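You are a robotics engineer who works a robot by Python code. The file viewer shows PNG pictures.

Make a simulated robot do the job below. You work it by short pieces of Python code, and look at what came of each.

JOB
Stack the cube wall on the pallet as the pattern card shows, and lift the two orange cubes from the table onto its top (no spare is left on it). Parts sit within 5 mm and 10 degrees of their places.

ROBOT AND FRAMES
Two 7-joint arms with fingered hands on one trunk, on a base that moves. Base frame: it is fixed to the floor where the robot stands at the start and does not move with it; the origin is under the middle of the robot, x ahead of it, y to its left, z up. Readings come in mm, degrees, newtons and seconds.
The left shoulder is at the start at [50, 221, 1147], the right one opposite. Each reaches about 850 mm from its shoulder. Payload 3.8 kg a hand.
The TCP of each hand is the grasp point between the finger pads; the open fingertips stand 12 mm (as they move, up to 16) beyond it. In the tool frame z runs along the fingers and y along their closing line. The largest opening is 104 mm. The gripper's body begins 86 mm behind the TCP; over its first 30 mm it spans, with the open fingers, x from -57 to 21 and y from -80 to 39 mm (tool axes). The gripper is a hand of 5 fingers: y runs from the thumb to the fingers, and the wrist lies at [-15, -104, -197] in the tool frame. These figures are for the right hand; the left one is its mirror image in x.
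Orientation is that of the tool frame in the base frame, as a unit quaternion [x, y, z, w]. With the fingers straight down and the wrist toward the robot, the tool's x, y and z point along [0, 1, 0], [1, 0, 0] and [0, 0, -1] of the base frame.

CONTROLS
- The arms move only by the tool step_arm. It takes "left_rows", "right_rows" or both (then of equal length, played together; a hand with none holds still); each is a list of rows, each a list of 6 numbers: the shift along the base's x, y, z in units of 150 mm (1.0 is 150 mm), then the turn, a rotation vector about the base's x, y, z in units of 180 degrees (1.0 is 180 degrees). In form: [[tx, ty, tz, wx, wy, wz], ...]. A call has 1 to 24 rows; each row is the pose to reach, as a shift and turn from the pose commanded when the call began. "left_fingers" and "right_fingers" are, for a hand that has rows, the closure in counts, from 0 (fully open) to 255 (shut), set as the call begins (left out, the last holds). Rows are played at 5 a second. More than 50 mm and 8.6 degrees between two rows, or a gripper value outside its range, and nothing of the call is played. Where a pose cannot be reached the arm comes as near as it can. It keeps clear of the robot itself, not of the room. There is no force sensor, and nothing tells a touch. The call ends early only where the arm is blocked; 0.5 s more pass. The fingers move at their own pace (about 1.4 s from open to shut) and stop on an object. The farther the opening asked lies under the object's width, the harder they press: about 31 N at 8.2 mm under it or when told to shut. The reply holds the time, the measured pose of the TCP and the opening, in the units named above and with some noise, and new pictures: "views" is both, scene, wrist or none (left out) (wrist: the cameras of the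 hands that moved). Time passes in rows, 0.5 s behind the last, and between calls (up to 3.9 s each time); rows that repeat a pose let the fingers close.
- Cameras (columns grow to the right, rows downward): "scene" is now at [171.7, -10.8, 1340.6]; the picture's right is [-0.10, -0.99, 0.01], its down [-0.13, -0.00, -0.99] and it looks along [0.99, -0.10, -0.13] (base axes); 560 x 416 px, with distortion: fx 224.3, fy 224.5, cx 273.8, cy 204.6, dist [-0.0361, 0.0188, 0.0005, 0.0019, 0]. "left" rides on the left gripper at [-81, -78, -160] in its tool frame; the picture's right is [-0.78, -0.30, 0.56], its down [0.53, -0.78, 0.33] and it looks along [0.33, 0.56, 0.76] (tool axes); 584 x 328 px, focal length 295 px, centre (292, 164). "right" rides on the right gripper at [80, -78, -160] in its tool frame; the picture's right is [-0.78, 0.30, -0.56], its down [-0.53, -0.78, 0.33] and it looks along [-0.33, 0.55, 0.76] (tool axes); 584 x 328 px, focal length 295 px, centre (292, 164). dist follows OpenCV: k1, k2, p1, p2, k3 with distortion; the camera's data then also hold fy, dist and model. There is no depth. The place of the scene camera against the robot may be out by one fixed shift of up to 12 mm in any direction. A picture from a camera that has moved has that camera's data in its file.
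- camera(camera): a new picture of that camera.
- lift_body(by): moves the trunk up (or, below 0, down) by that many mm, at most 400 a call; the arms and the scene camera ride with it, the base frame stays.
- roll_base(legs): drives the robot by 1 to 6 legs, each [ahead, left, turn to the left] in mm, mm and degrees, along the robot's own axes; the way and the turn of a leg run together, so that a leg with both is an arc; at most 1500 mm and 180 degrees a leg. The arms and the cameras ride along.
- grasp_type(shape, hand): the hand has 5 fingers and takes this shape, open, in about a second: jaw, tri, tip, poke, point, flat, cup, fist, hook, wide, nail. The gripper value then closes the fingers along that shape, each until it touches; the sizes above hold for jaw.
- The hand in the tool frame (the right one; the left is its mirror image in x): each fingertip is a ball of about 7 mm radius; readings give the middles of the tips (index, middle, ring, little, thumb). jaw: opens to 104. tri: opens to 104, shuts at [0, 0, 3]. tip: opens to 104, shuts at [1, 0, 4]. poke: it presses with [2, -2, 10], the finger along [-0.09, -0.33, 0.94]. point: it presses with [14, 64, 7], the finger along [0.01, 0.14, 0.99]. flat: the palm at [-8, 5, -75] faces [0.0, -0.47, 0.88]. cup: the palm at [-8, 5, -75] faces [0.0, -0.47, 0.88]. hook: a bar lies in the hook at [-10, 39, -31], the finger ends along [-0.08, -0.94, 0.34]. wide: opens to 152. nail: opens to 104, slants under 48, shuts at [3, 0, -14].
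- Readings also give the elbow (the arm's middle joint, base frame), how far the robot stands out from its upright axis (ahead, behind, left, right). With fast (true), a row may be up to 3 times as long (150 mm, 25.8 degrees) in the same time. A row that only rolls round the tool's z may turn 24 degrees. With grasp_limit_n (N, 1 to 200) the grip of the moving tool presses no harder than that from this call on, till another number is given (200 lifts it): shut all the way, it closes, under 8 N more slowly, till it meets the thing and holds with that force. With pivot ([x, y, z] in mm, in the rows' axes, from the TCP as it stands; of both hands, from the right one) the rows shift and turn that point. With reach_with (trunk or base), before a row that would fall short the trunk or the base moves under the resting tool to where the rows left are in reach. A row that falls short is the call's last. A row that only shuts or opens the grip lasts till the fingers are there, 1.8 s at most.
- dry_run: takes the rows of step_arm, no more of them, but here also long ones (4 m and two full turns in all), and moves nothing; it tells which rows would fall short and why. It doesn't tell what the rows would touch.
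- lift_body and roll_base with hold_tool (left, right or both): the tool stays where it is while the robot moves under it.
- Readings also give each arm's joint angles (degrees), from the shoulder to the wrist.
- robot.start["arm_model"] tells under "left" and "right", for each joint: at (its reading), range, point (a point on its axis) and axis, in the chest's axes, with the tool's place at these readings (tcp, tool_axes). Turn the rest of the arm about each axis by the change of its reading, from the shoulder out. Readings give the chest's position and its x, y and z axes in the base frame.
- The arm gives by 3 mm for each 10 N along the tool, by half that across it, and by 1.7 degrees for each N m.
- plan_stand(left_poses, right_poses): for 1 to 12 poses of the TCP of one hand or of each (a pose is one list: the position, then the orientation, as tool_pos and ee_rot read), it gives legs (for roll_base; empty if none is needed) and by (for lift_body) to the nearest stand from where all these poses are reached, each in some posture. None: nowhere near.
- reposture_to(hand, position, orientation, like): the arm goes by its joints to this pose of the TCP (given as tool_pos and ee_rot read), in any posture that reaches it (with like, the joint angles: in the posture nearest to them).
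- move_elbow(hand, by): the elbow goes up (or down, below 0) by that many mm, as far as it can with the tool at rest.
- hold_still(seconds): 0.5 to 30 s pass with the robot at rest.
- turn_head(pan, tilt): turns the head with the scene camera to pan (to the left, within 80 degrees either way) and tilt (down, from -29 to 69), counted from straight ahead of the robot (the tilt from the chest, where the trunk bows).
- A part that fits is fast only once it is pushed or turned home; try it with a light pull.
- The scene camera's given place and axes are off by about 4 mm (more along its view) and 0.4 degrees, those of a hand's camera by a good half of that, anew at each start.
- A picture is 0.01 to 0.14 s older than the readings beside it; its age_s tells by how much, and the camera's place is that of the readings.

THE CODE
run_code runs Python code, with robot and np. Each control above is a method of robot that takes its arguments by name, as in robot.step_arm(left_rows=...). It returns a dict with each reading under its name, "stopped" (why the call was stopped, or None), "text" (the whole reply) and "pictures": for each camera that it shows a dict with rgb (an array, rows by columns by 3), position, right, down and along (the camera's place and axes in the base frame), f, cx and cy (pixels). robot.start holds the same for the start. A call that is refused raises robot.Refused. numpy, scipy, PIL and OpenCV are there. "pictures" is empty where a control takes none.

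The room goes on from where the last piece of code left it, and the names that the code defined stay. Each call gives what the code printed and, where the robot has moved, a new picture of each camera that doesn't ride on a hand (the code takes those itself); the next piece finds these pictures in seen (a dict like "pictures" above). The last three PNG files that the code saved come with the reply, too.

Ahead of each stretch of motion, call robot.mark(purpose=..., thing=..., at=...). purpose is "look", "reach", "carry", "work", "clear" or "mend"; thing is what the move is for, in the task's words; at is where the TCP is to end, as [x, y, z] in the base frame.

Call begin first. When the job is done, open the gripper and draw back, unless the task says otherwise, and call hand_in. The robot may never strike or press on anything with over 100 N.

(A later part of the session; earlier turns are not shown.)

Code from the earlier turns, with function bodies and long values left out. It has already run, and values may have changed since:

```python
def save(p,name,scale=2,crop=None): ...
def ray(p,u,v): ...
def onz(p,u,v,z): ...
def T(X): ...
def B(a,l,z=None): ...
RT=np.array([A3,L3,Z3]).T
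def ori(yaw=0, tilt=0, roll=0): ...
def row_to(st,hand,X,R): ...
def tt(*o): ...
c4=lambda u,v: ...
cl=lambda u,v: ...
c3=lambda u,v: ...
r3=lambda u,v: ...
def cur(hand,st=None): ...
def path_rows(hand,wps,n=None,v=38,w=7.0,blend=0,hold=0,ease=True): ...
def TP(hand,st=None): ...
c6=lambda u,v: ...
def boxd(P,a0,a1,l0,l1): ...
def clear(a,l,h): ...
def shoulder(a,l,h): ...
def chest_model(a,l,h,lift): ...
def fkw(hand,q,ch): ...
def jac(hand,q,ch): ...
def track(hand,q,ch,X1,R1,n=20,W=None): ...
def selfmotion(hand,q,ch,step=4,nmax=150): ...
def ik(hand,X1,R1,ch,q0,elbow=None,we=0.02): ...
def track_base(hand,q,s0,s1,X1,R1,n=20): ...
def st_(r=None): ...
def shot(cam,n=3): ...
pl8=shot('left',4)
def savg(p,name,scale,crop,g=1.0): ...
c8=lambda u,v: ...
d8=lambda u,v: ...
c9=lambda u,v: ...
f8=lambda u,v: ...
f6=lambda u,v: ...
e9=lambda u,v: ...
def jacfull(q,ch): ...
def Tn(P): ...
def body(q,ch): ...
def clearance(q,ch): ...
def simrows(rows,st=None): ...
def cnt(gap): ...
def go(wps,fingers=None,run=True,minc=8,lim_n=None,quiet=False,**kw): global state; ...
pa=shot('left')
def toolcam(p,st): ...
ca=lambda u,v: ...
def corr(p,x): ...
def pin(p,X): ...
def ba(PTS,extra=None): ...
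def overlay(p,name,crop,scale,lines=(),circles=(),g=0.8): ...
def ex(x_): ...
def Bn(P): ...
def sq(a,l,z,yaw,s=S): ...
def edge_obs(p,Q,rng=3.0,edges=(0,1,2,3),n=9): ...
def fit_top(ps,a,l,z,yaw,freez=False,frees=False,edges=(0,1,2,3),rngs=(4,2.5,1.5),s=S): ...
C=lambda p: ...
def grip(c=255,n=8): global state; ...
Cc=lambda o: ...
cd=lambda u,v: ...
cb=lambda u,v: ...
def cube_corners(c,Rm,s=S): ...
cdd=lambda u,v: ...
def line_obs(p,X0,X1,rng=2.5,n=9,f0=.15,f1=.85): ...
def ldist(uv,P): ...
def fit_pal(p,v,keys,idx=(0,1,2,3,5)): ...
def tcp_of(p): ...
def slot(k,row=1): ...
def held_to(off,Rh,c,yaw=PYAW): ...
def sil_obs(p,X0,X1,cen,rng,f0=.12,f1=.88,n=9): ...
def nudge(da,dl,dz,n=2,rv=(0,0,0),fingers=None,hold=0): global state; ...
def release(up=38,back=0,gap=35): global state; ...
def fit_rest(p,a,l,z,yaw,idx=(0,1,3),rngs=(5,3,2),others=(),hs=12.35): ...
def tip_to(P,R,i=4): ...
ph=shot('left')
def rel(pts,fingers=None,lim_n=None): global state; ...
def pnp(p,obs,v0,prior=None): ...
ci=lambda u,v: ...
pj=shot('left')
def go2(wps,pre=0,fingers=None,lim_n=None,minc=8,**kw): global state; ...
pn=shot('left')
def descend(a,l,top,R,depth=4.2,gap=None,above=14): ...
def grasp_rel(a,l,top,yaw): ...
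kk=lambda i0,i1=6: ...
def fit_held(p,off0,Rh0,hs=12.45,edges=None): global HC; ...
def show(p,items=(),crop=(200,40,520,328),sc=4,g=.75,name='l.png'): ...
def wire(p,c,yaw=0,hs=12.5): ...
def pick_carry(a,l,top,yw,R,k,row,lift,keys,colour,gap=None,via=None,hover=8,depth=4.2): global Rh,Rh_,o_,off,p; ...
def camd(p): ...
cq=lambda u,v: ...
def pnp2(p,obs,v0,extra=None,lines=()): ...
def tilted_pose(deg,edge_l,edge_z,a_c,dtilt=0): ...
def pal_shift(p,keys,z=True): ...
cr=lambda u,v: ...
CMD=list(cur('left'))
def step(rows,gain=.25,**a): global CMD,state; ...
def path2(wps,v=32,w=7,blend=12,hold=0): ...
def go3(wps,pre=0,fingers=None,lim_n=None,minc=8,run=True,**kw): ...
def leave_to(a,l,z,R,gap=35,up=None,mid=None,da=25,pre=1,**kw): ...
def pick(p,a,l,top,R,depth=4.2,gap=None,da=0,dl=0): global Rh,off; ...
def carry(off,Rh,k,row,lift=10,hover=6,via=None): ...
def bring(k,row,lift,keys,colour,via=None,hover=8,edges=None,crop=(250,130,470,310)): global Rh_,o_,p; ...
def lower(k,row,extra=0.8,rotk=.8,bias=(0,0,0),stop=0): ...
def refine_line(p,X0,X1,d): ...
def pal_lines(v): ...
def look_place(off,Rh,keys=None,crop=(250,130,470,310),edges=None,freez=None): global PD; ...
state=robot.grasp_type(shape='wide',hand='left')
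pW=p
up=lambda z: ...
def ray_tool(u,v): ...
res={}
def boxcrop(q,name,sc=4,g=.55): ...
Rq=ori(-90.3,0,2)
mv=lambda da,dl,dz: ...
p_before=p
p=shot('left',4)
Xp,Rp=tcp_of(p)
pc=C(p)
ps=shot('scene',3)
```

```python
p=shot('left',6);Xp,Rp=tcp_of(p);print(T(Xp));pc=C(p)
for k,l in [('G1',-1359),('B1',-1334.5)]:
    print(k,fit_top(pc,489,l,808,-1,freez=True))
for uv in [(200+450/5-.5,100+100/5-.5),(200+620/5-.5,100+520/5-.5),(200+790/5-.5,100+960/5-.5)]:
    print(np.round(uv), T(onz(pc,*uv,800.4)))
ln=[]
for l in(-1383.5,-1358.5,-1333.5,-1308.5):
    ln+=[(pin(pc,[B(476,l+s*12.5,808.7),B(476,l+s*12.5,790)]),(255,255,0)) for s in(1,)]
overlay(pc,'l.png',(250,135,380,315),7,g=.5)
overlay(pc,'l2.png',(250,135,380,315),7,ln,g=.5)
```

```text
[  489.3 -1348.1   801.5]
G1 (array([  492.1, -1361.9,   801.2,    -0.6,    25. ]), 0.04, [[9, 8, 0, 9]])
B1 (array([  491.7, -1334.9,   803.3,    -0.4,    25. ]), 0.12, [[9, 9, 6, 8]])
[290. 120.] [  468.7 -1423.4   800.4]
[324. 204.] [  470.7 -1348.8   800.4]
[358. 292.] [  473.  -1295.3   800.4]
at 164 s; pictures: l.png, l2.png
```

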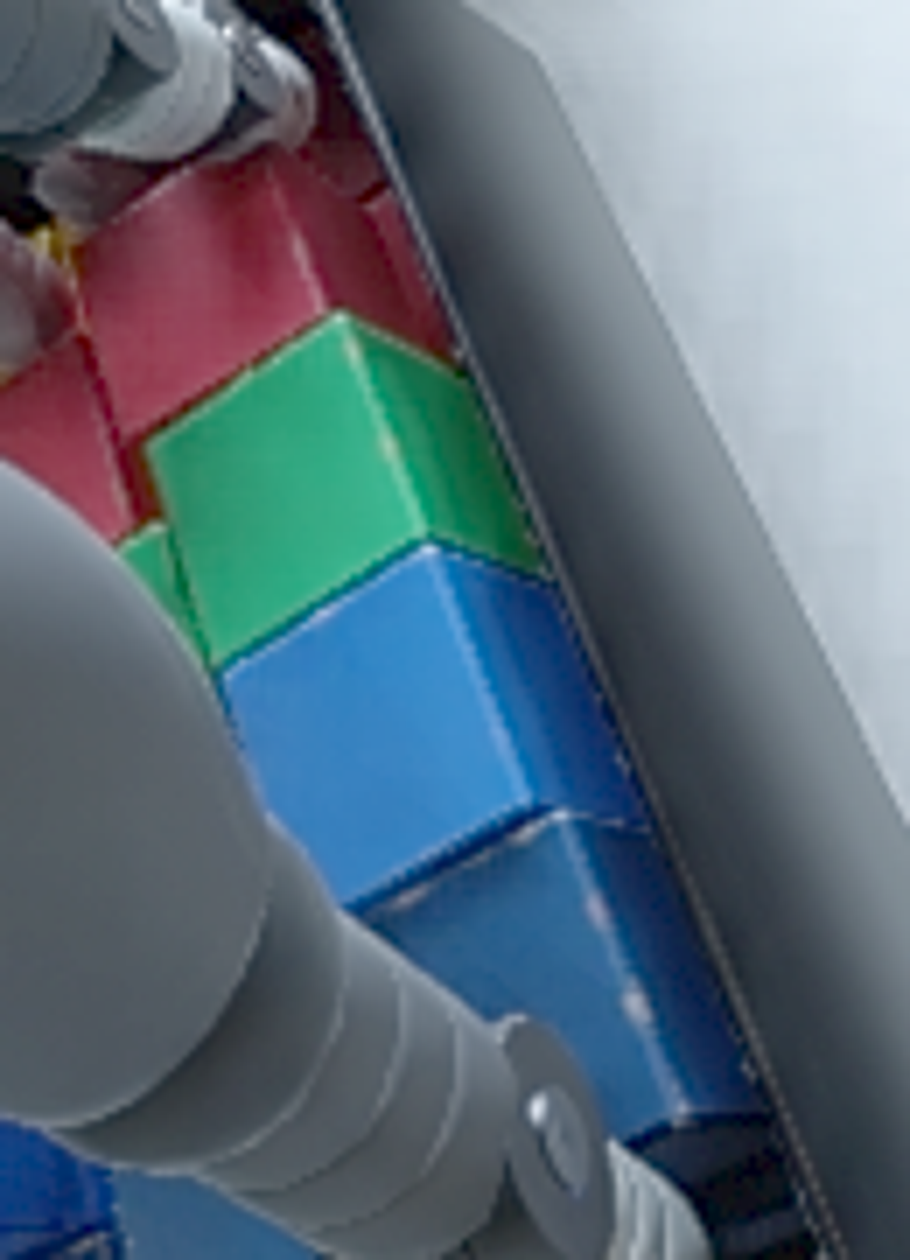

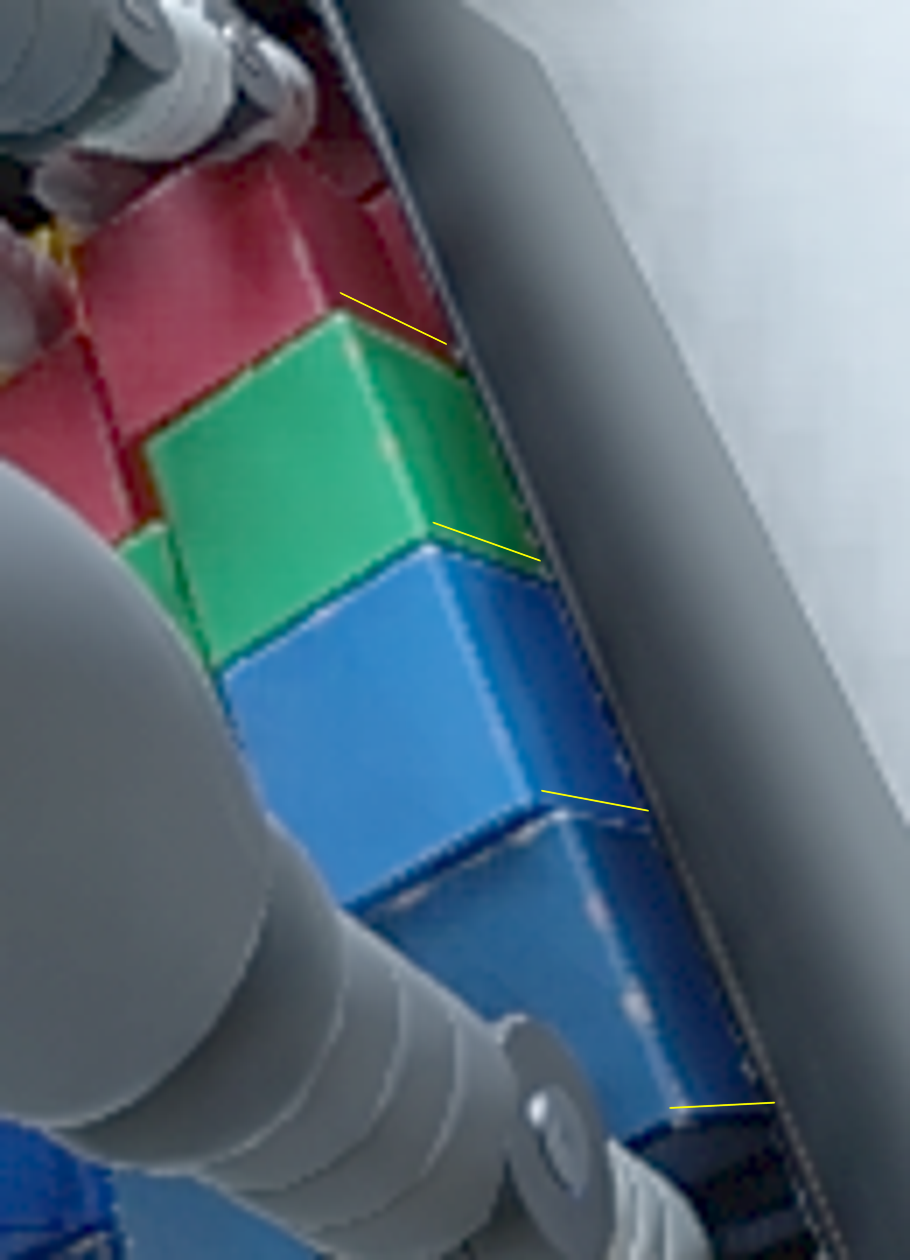

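```python
def rim(pc):
    o=line_obs(pc,B(469,-1410,800.4),B(472,-1300,800.4),5)
    P=np.array([T(onz(pc,*q,800.4)) for q in o]);k=np.polyfit(P[:,1]+1350,P[:,0],1);return k,len(o)
print(rim(C(p_before)),rim(pc))
def corner(pc,u,v,a):
    o,d=ray(pc,u,v);o_=T(o);d_=d@RT;return o_+d_*(a-o_[0])/d_[0]
pb_=C(p_before)
for nm,(ub,vb),(u,v) in [('G1 front right',(450,368),(342,312)),('B1 front right',(515,528),(432,545)),('B1 front left',(587,714),(533,797)),('N1 front right',(595,722),(562,813)),('N1 front left',(685,937),(682,1115))]:
    b=T(onz(pb_,200+ub/5-.5,100+vb/5-.5,804.7));print(nm,b,corner(pc,250+u/7-.5,135+v/7-.5,b[0]+rim(pc)[0][1]-rim(pb_)[0][1]))
```

```text
(array([  0. , 469.8]), 5) (array([  0. , 470.1]), 6)
G1 front right [  476.1 -1372.2   804.7] [  476.3 -1368.8   809.2]
B1 front right [  475.7 -1347.2   804.7] [  476.  -1343.3   810.7]
B1 front left [  475.7 -1322.4   804.7] [  476.  -1320.3   810.6]
N1 front right [  475.2 -1321.1   804.7] [  475.5 -1318.9   807.9]
N1 front left [  474.5 -1296.7   804.7] [  474.8 -1295.    809.7]
at 164 s; pictures: none, as the robot has not moved
```

```python
X,R=CMD;a0,l0,z0=T(X)
go3([(B(a0-.5,l0,z0+27.5),R,7),(B(a0+27.5,l0,z0+26),R,8)],blend=3,minc=4)
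print(state['left_fingertips'])
p=shot('left',4);Xp,Rp=tcp_of(p);print(T(Xp));pc=C(p)
overlay(pc,'l.png',(200,100,420,328),5,[(pin(pc,sq(a,l,804.7,0)),(255,255,0)) for a,l in((517,-1380.5),(516,-1355.5),(516,-1330),(514.5,-1300))],g=.6)
ps=shot('scene',3); save(ps,'s0.png',8,(225,160,335,260))
```

```text
rows 9 clear [(21, 'box', 'hand'), (60, 'conv', 'elbow'), (70, 'micro', 'elbow')] lim 45 
stopped None | t 168.1 | TCP [  517.  -1348.    826.8] gap 91.6 | q [ 89.  95. -60.  91. 114. -68. -41.] elbow [  306. -1003.   980.] | base [ -188.3 -1185.1] -56.5 trunk [-74.0, 383.0]
   off cmd [ 2.1  1.  -0.8] tips [-5.7, 53.0, 4.2] [0.6, -54.0, 2.7]
[[-5.7, 53.0, 4.2], [10.7, 53.0, 3.4], [26.9, 54.3, -0.2], [44.0, 52.9, -17.3], [0.6, -54.0, 2.7]]
[  518.3 -1347.7   826. ]
at 168 s; pictures: scene, l.png, s0.png
```

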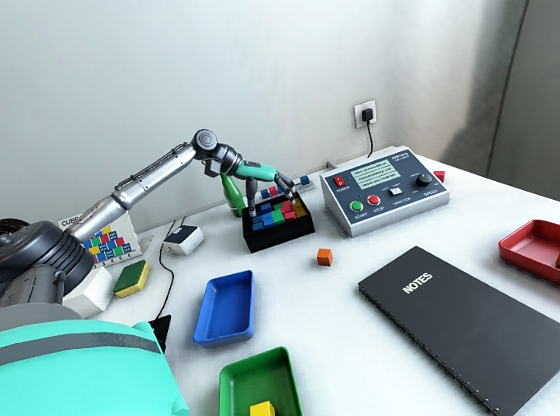

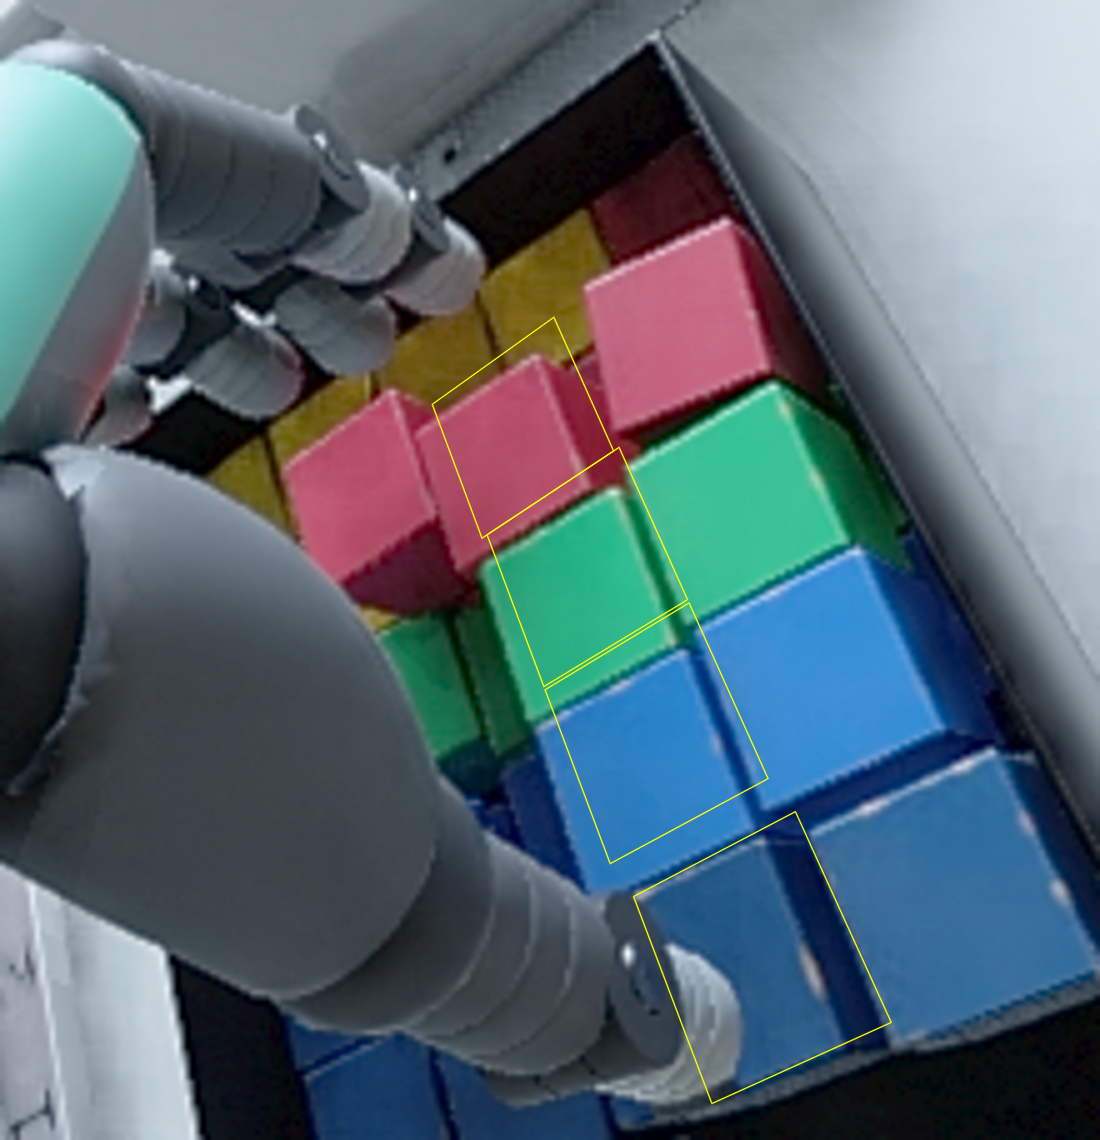

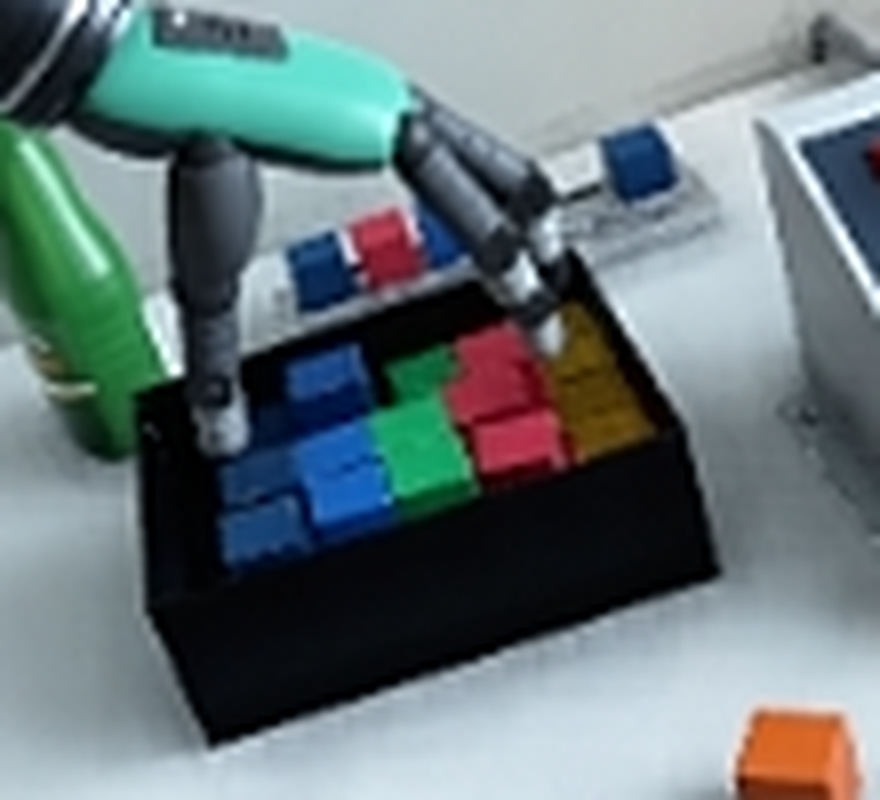

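```python
p=shot('left',6);Xp,Rp=tcp_of(p);print(T(Xp),T(CMD[0]));pc=C(p);print('rim',rim(pc))
gs={'R1':(660,325),'G1':(740,495),'B1':(820,675),'N1':(950,890),'R2':(505,460),'G2':(575,600),'B2':(645,770),'N2':(735,965),'R3':(365,485)}
res={}
for k,(u,v) in gs.items():
    g=T(onz(pc,200+u/5-.5,100+v/5-.5,804.7));res[k]=fit_top(pc,g[0],g[1],804.7,-1);print(k,g,res[k])
overlay(pc,'l.png',(230,120,440,328),5,[(pin(pc,sq(*v[0])),(255,255,0)) for v in res.values()],g=.55)
for q in (p_before,pW,pj,ph):
    pass
overlay(C(pj),'b.png',(200,60,584,328),3,[(pin(C(pj),[B(470,l,779.8),B(606,l,779.8)]),(255,255,0)) for l in(-1289.5,)],g=.45)
```

```text
[  518.3 -1347.7   826. ] [  515.4 -1348.7   827.4]
Traceback (most recent call last):
  File "code107", line 2, in <module>
    p=shot('left',6);Xp,Rp=tcp_of(p);print(T(Xp),T(CMD[0]));pc=C(p);print('rim',rim(pc))
                                                                                ~~~^^^^
  File "code105", line 4, in rim
    P=np.array([T(onz(pc,*q,800.4)) for q in o]);k=np.polyfit(P[:,1]+1350,P[:,0],1);return k,len(o)
                                                              ~^^^^^
IndexError: too many indices for array: array is 1-dimensional, but 2 were indexed
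at 168 s; pictures: none, as the robot has not moved
```

```python
gs={'R1':(660,325),'G1':(740,495),'B1':(820,675),'N1':(950,890),'R2':(505,460),'G2':(575,600),'B2':(645,770),'N2':(735,965),'R3':(365,485)}
res={}
for k,(u,v) in gs.items():
    g=T(onz(pc,200+u/5-.5,100+v/5-.5,804.7));res[k]=fit_top(pc,g[0],g[1],804.7,-1);print(k,g,res[k])
for u,v in[(700,110),(850,400),(1090,800)]: print('rim',T(onz(pc,200+u/5-.5,100+v/5-.5,800.4)))
overlay(pc,'l.png',(230,120,440,328),5,[(pin(pc,sq(*v[0])),(255,255,0)) for v in res.values()],g=.55)
overlay(C(pW),'b.png',(200,128,480,328),4,[(pin(C(pW),[B(470,l,779.8),B(606,l,779.8)]),(255,255,0)) for l in(-1289.5,)],g=.45)
overlay(C(pj),'c.png',(200,128,480,328),4,[(pin(C(pj),[B(470,l,779.8),B(606,l,779.8)]),(255,255,0)) for l in(-1289.5,)],g=.45)
```

```text
R1 [  489.9 -1381.    804.7] (array([  488.2, -1380.1,   804.7,   -12. ,    25. ]), 0.08, [[9, 9, 9, 9]])
G1 [  490.4 -1351.8   804.7] (array([  491.9, -1351.8,   804.7,    -3.4,    25. ]), 0.11, [[9, 9, 9, 9]])
B1 [  491.5 -1325.6   804.7] (array([  492.4, -1326. ,   804.7,    -3.4,    25. ]), 0.1, [[9, 9, 9, 9]])
N1 [  488.9 -1297.2   804.7] (array([  489.6, -1297.1,   804.7,    -2.7,    25. ]), 0.1, [[9, 9, 9, 9]])
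R2 [  521.1 -1377.    804.7] (array([  521.9, -1377.9,   804.7,    -2.3,    25. ]), 0.08, [[9, 9, 8, 9]])
G2 [  519.  -1351.6   804.7] (array([  519.3, -1351.5,   804.7,    -2.6,    25. ]), 0.22, [[9, 9, 9, 9]])
B2 [  518.8 -1325.9   804.7] (array([  519.9, -1325.9,   804.7,    -2.9,    25. ]), 0.24, [[9, 9, 9, 9]])
N2 [  517.3 -1300.    804.7] (array([  520.2, -1300.1,   804.7,    -2.5,    25. ]), 0.1, [[9, 7, 0, 5]])
R3 [  546.1 -1387.8   804.7] (array([  548.1, -1388.1,   804.7,    -0.2,    25. ]), 0.2, [[8, 9, 8, 8]])
rim [  470.1 -1411.5   800.4]
rim [  472.1 -1357.    800.4]
rim [  470.8 -1299.9   800.4]
at 168 s; pictures: l.png, b.png, c.png
```

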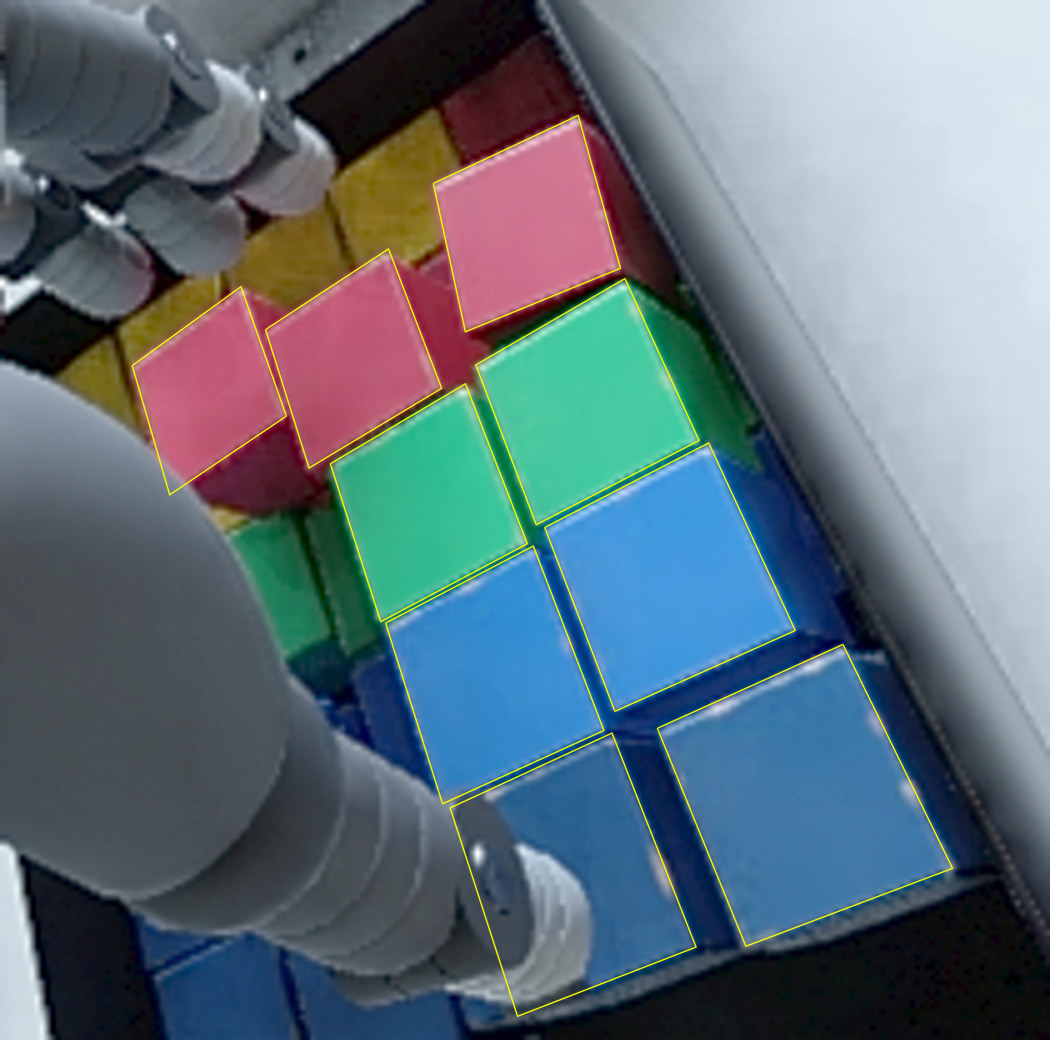

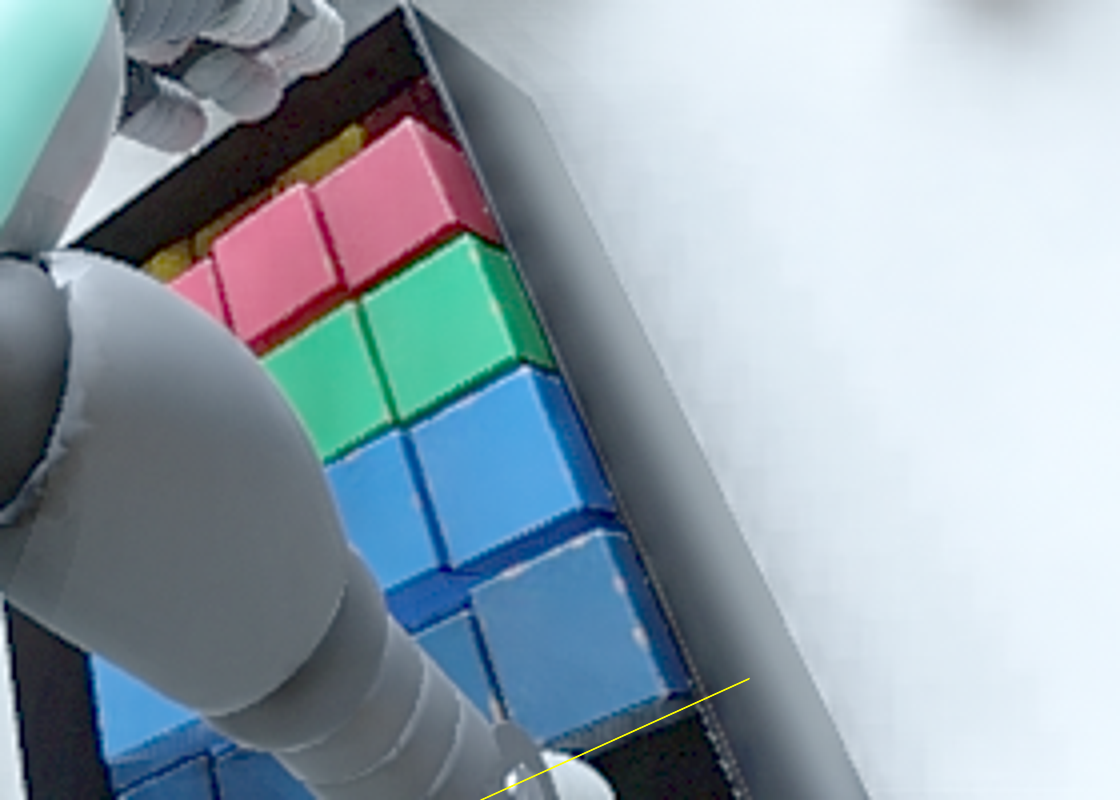

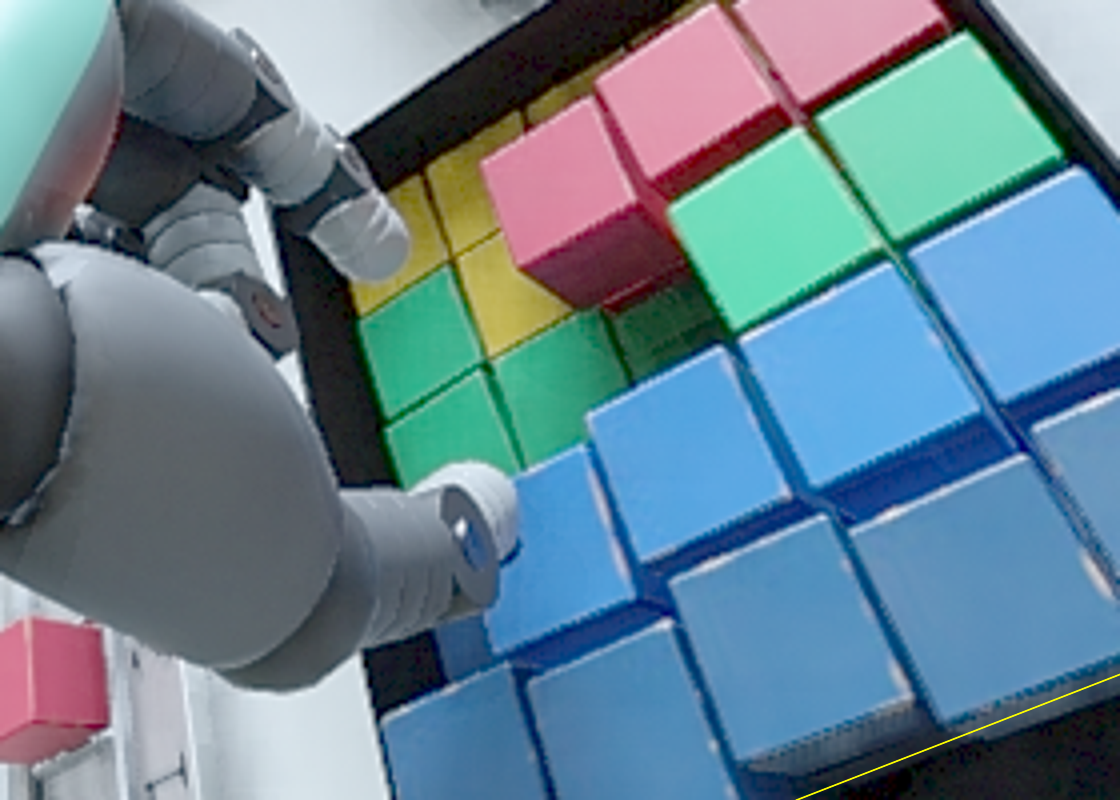

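```python
robot.mark(purpose='mend',thing='front row of cubes: take it again to slide it',at=B(485.3,-1342,796.5).tolist())
Rq=ori(-90.6,0,2)
go3([(B(486,-1342,821),Rq,14),(B(485.3,-1342,796.5),Rq,10)],fingers=int(255*(1-121/152)),blend=7,minc=4)
p=shot('left',4);Xp,Rp=tcp_of(p);print(T(Xp));pc=C(p)
for k in ['R1','G1','B1','N1']:
    v=res[k][0];print(k,fit_top(pc,v[0]-1,v[1],804.7,v[3]))
print(np.round([T(Xp+Rp.apply(t)) for t in state['left_fingertips']],1))
overlay(pc,'l.png',(200,100,400,328),5,g=.6)
```

```text
rows 6 clear [(13, 'box', 'hand'), (63, 'conv', 'elbow'), (64, 'micro', 'elbow')] lim 44 
stopped None | t 169.8 | TCP [  484.8 -1341.8   795.6] gap 116.6 | q [ 86. 102. -64. 101. 116. -59. -40.] elbow [ 294. -981.  990.] | base [ -188.3 -1185.2] -56.5 trunk [-74.0, 383.0]
   off cmd [-0.5  0.2 -0.9] tips [-6.0, 65.2, -0.3] [-0.2, -67.4, -3.4]
[  484.2 -1341.2   795.1]
R1 (array([  485.5, -1379.2,   804.7,   -13.6,    25. ]), 0.23, [[6, 3, 9, 8]])
G1 (array([  488.9, -1351.1,   804.7,    -3.4,    25. ]), 0.15, [[9, 8, 6, 9]])
B1 (array([  489.5, -1325.5,   804.7,    -2.9,    25. ]), 0.17, [[9, 9, 0, 7]])
N1 (array([  486.5, -1296.7,   804.7,    -2.6,    25. ]), 0.06, [[7, 8, 0, 1]])
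[[  477.6 -1406.3   794.9]
 [  494.5 -1408.9   795.7]
 [  509.7 -1408.6   800.4]
 [  525.3 -1406.    819.4]
 [  484.4 -1273.8   798.9]]
at 170 s; pictures: scene, l.png
```

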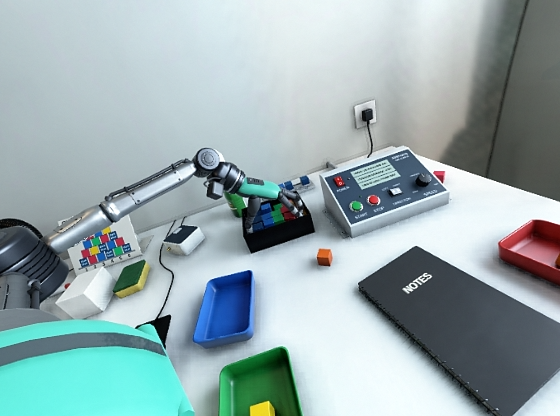

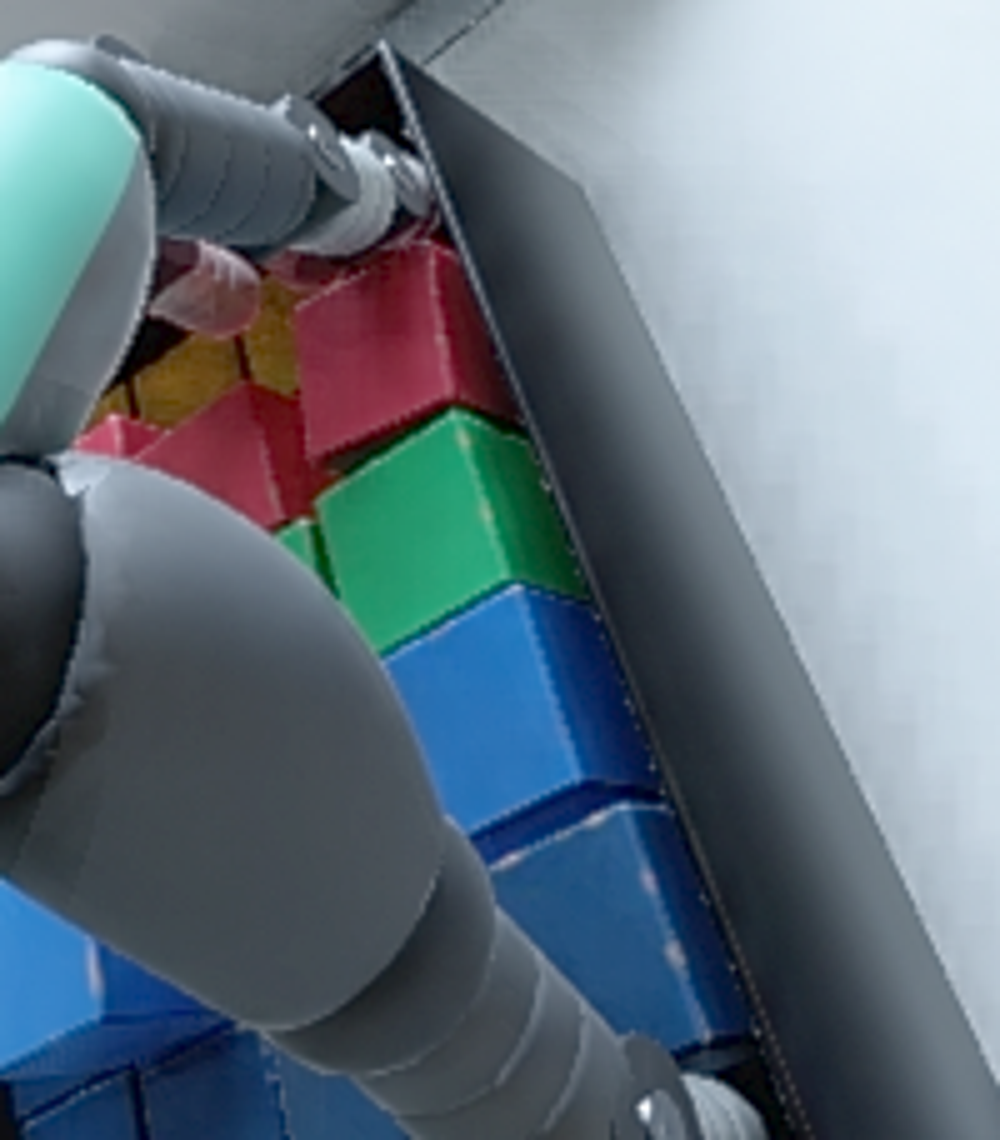

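```python
robot.mark(purpose='work',thing='slide the cube rows apart in the box',at=B(509,-1343,799).tolist())
rows=[mv(1,0,.5),mv(1.3,0,1),mv(1.3,0,1.2),mv(1.3,0,1.2),mv(1.3,0,1.2),mv(1.3,0,1.4),mv(2,0,3.2),mv(5,0,3.5),mv(10,-.3,3.5),mv(15,-.6,3.5),mv(19,-1,3.5)]
step(rows,left_fingers=int(255*(1-94/152)),grasp_limit_n=8)
print(state['left_fingertips'])
p=shot('left',4);Xp,Rp=tcp_of(p);print(T(Xp));pc=C(p)
for k,l in [('R1',-1378),('G1',-1353),('B1',-1328),('N1',-1303)]:
    print(k,fit_top(pc,507,l,806,-1))
overlay(pc,'l.png',(200,100,420,328),5,g=.6)
ps=shot('scene',3); save(ps,'s0.png',8,(225,160,335,260))
```

```text
stopped None | t 172.5 | TCP [  502.3 -1342.2   799. ] gap 97.7 | q [ 86.  99. -63.  96. 116. -62. -42.] elbow [ 301. -990.  988.] | base [ -188.3 -1185.2] -56.5 trunk [-74.0, 383.0]
   off cmd [-1.9  0.7 -0.8] tips [-5.8, 56.8, 3.3] [-1.6, -60.5, 0.9]
[[-5.8, 56.8, 3.3], [11.5, 59.4, 1.9], [26.4, 55.1, 0.3], [41.8, 51.6, -16.1], [-1.6, -60.5, 0.9]]
[  503.7 -1341.9   797.8]
R1 (array([  508.2, -1376.9,   806. ,    -2.1,    25. ]), 0.18, [[0, 2, 2, 7]])
G1 (array([  504.8, -1351.7,   806. ,    -5.3,    25. ]), 0.31, [[9, 9, 2, 9]])
B1 (array([  505.9, -1327.1,   806. ,    -4. ,    25. ]), 0.21, [[9, 8, 3, 8]])
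N1 (array([  507.1, -1301.3,   806. ,    -4.3,    25. ]), 0.01, [[0, 1, 0, 1]])
at 173 s; pictures: scene, l.png, s0.png
```

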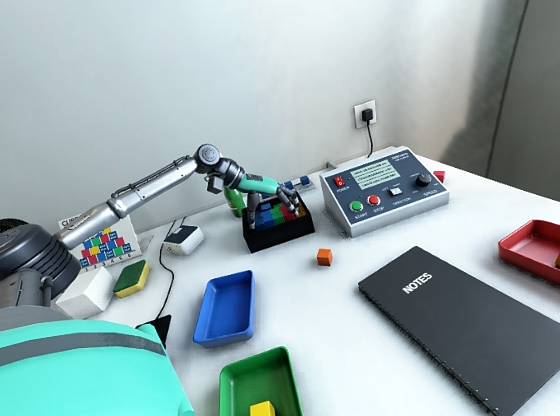

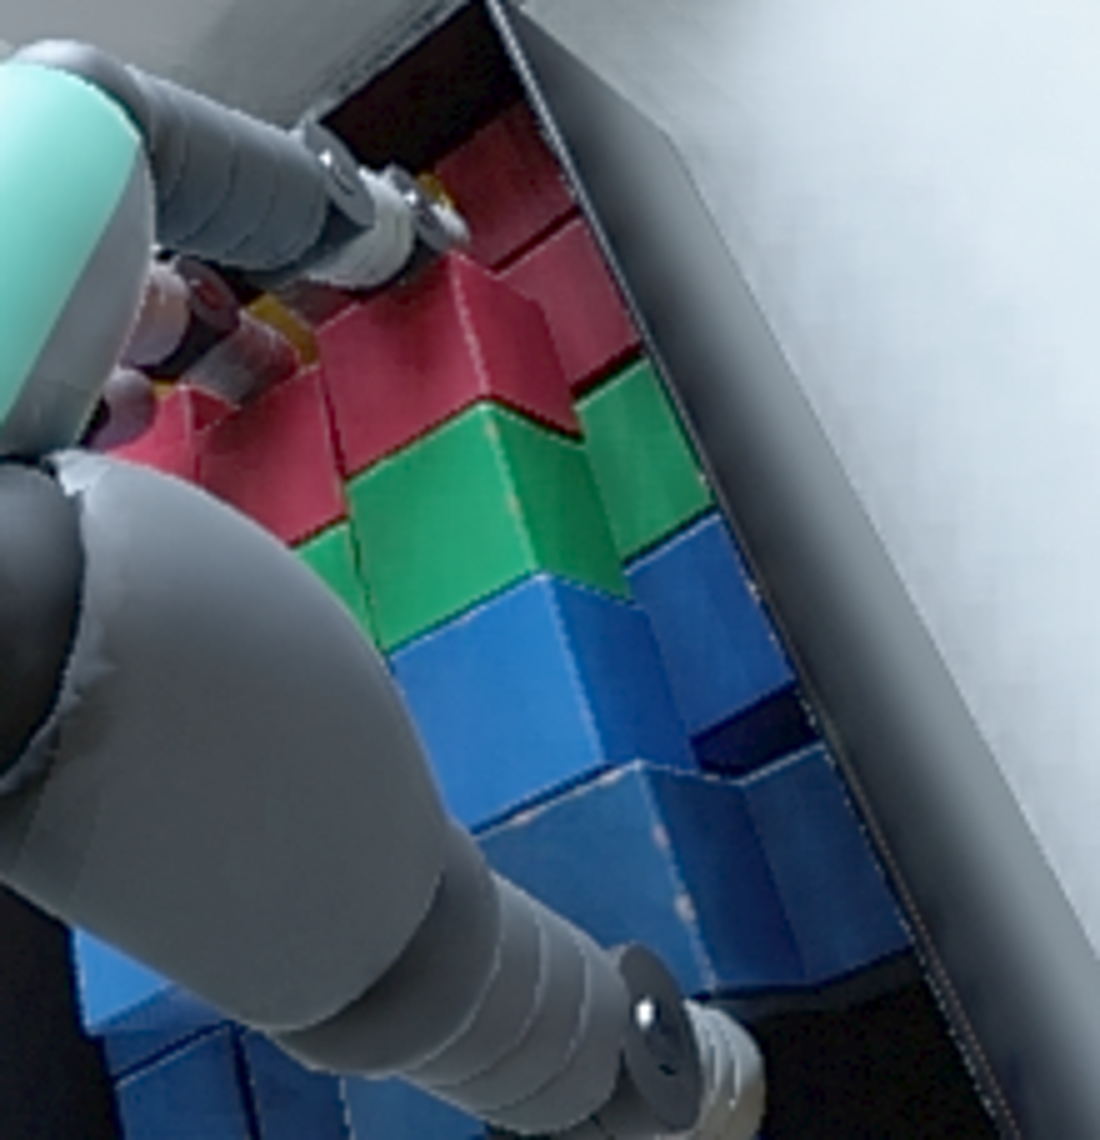

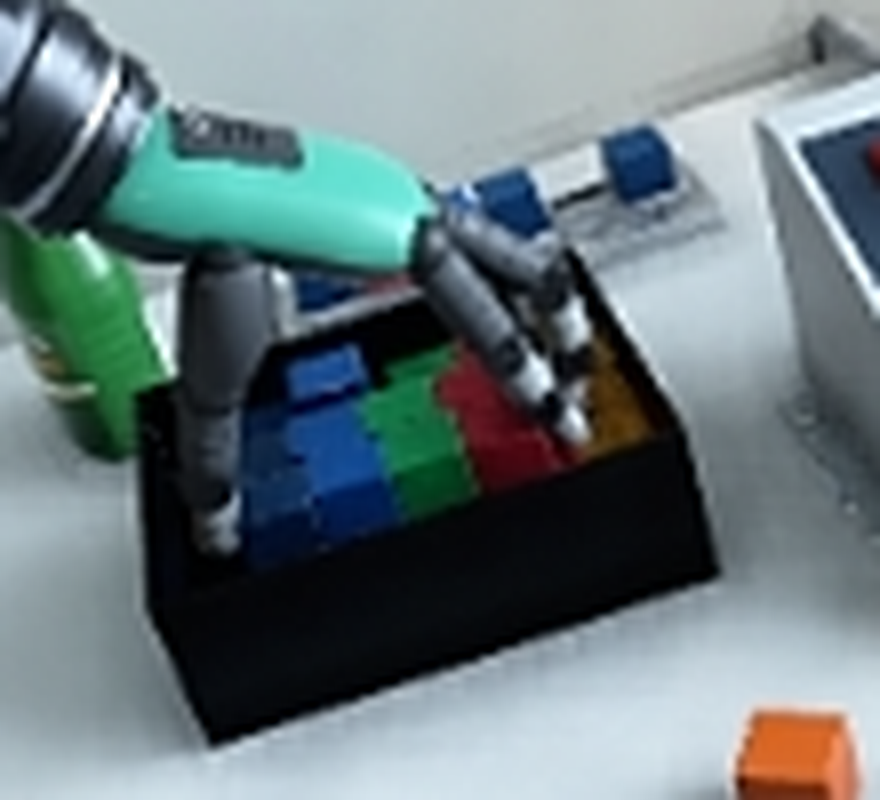

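```python
rows=[mv(3,0,.3),mv(8,-.2,.5),mv(14,-.4,.5),mv(20,-.6,.5),mv(24,-.8,.5),mv(25.5,-.8,.5),mv(24,-.8,.5),mv(18,-.8,.5),mv(11,-.8,.5),mv(5,-.8,.3),mv(2,-.8,-.5),mv(1.5,-.8,-1.5)]
step(rows)
print(state['left_fingertips'])
p=shot('left',4);Xp,Rp=tcp_of(p);print(T(Xp));pc=C(p)
for k,l in [('R1',-1378),('G1',-1353),('B1',-1328),('N1',-1303)]:
    print(k,fit_top(pc,509,l,805,-3))
overlay(pc,'l.png',(200,100,420,328),5,g=.6)
ps=shot('scene',3); save(ps,'s0.png',8,(225,160,335,260))
```

```text
stopped None | t 175.5 | TCP [  505.9 -1342.    798.5] gap 98.9 | q [ 86.  98. -62.  95. 116. -62. -42.] elbow [ 300. -992.  987.] | base [ -188.3 -1185.2] -56.5 trunk [-74.0, 383.0]
   off cmd [0.7 1.6 0.4] tips [-5.8, 56.8, 3.3] [-0.3, -62.1, 0.8]
[[-5.8, 56.8, 3.3], [11.5, 59.4, 1.9], [26.4, 55.1, 0.3], [43.7, 52.1, -15.9], [-0.3, -62.1, 0.8]]
[  506.6 -1343.2   799.8]
R1 (array([  509.6, -1380.8,   805. ,   -11.4,    25. ]), 0.09, [[0, 1, 4, 9]])
G1 (array([  509.3, -1355. ,   805. ,    -8.7,    25. ]), 0.29, [[9, 9, 0, 9]])
B1 (array([  511. , -1329.2,   805. ,    -7.6,    25. ]), 0.2, [[9, 9, 2, 8]])
N1 (array([  509.3, -1302.9,   805. ,    -6.4,    25. ]), 0.23, [[8, 7, 0, 0]])
at 176 s; pictures: scene, l.png, s0.png
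```

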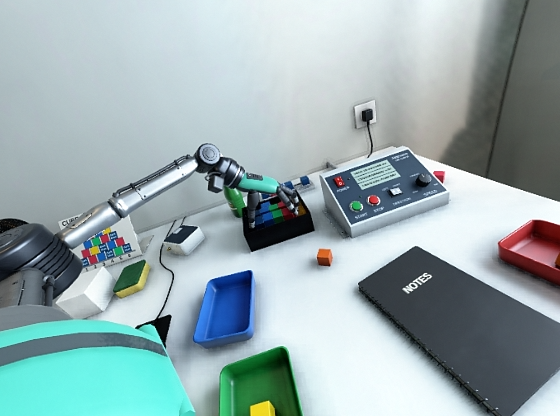

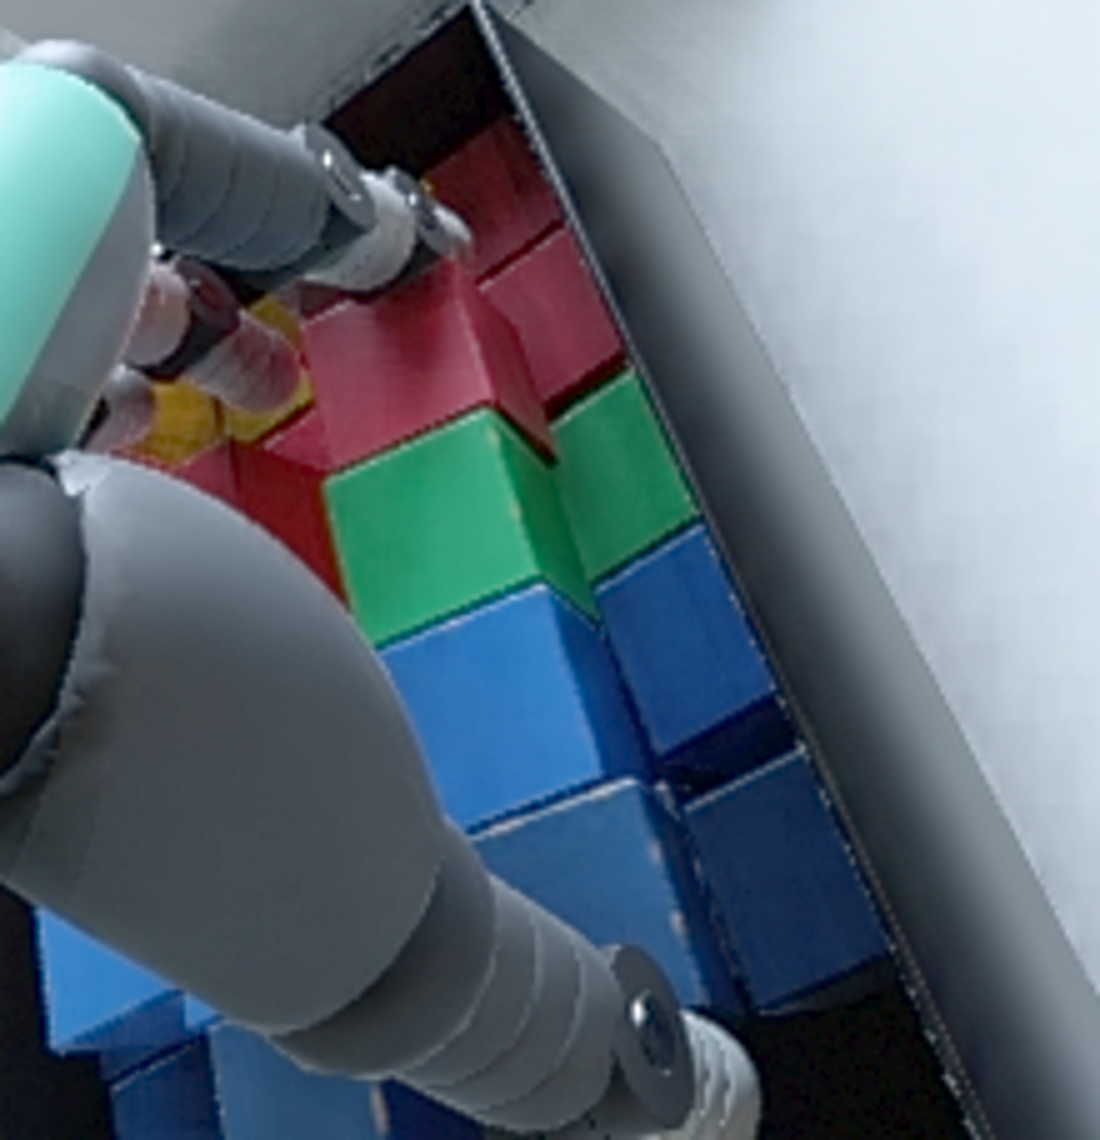

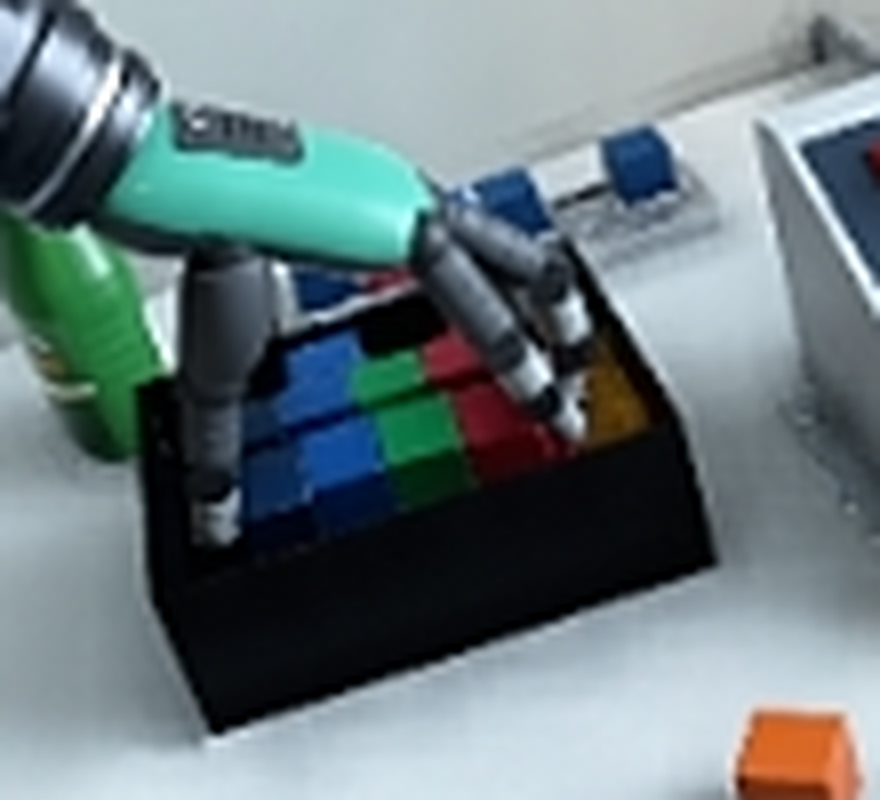

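```python
p=shot('left',6);Xp,Rp=tcp_of(p);print(T(Xp),T(CMD[0]));pc=C(p)
Z=lambda u,v,z:T(onz(pc,200+u/5-.5,100+v/5-.5,z))
for u,v in[(478,3),(700,500),(880,900),(965,1100)]: print('rim',Z(u,v,800.4))
print('N2 front top edge',Z(378,1088,804.7),Z(388,1135,804.7),'N2 right edge',Z(215,1030,804.7))
print('R2 front top',Z(232,440,804.7),Z(237,500,804.7))
print('B4 corners',Z(50,1052,804.7),Z(183,992,804.7))
print('G1 top corners',Z(487,408,805),Z(545,582,805),Z(325,485,805),Z(375,648,805))
print('G1 bottom front corners',Z(553,465,779.8),Z(600,622,779.8))
print('N1 top front corners',Z(635,780,805),Z(700,1003,805),'bottom',Z(675,800,779.8),Z(745,1012,779.8))
overlay(pc,'l.png',(190,140,370,328),6,g=.5)
```

```text
[  506.6 -1343.2   799.8] [  505.4 -1343.2   798.2]
rim [  474.5 -1428.9   800.4]
rim [  476.8 -1339.6   800.4]
rim [  477.9 -1291.4   800.4]
rim [  478.8 -1272.5   800.4]
N2 front top edge [  542.5 -1296.4   804.7] [  542.8 -1291.4   804.7] N2 right edge [  565.3 -1311.5   804.7]
R2 front top [  537.9 -1386.7   804.7] [  539.9 -1377.2   804.7]
B4 corners [  595.7 -1319.9   804.7] [  569.4 -1317.9   804.7]
G1 top corners [  496.4 -1364.9   805. ] [  497.8 -1339.3   805. ] [  524.2 -1370.    805. ] [  524.4 -1344.5   805. ]
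G1 bottom front corners [  501.8 -1366.4   779.8] [  504.4 -1341.8   779.8]
N1 top front corners [  496.4 -1312.9   805. ] [  499.  -1289.5   805. ] bottom [  504.2 -1315.8   779.8] [  506.3 -1290.2   779.8]
at 176 s; pictures: l.png
```

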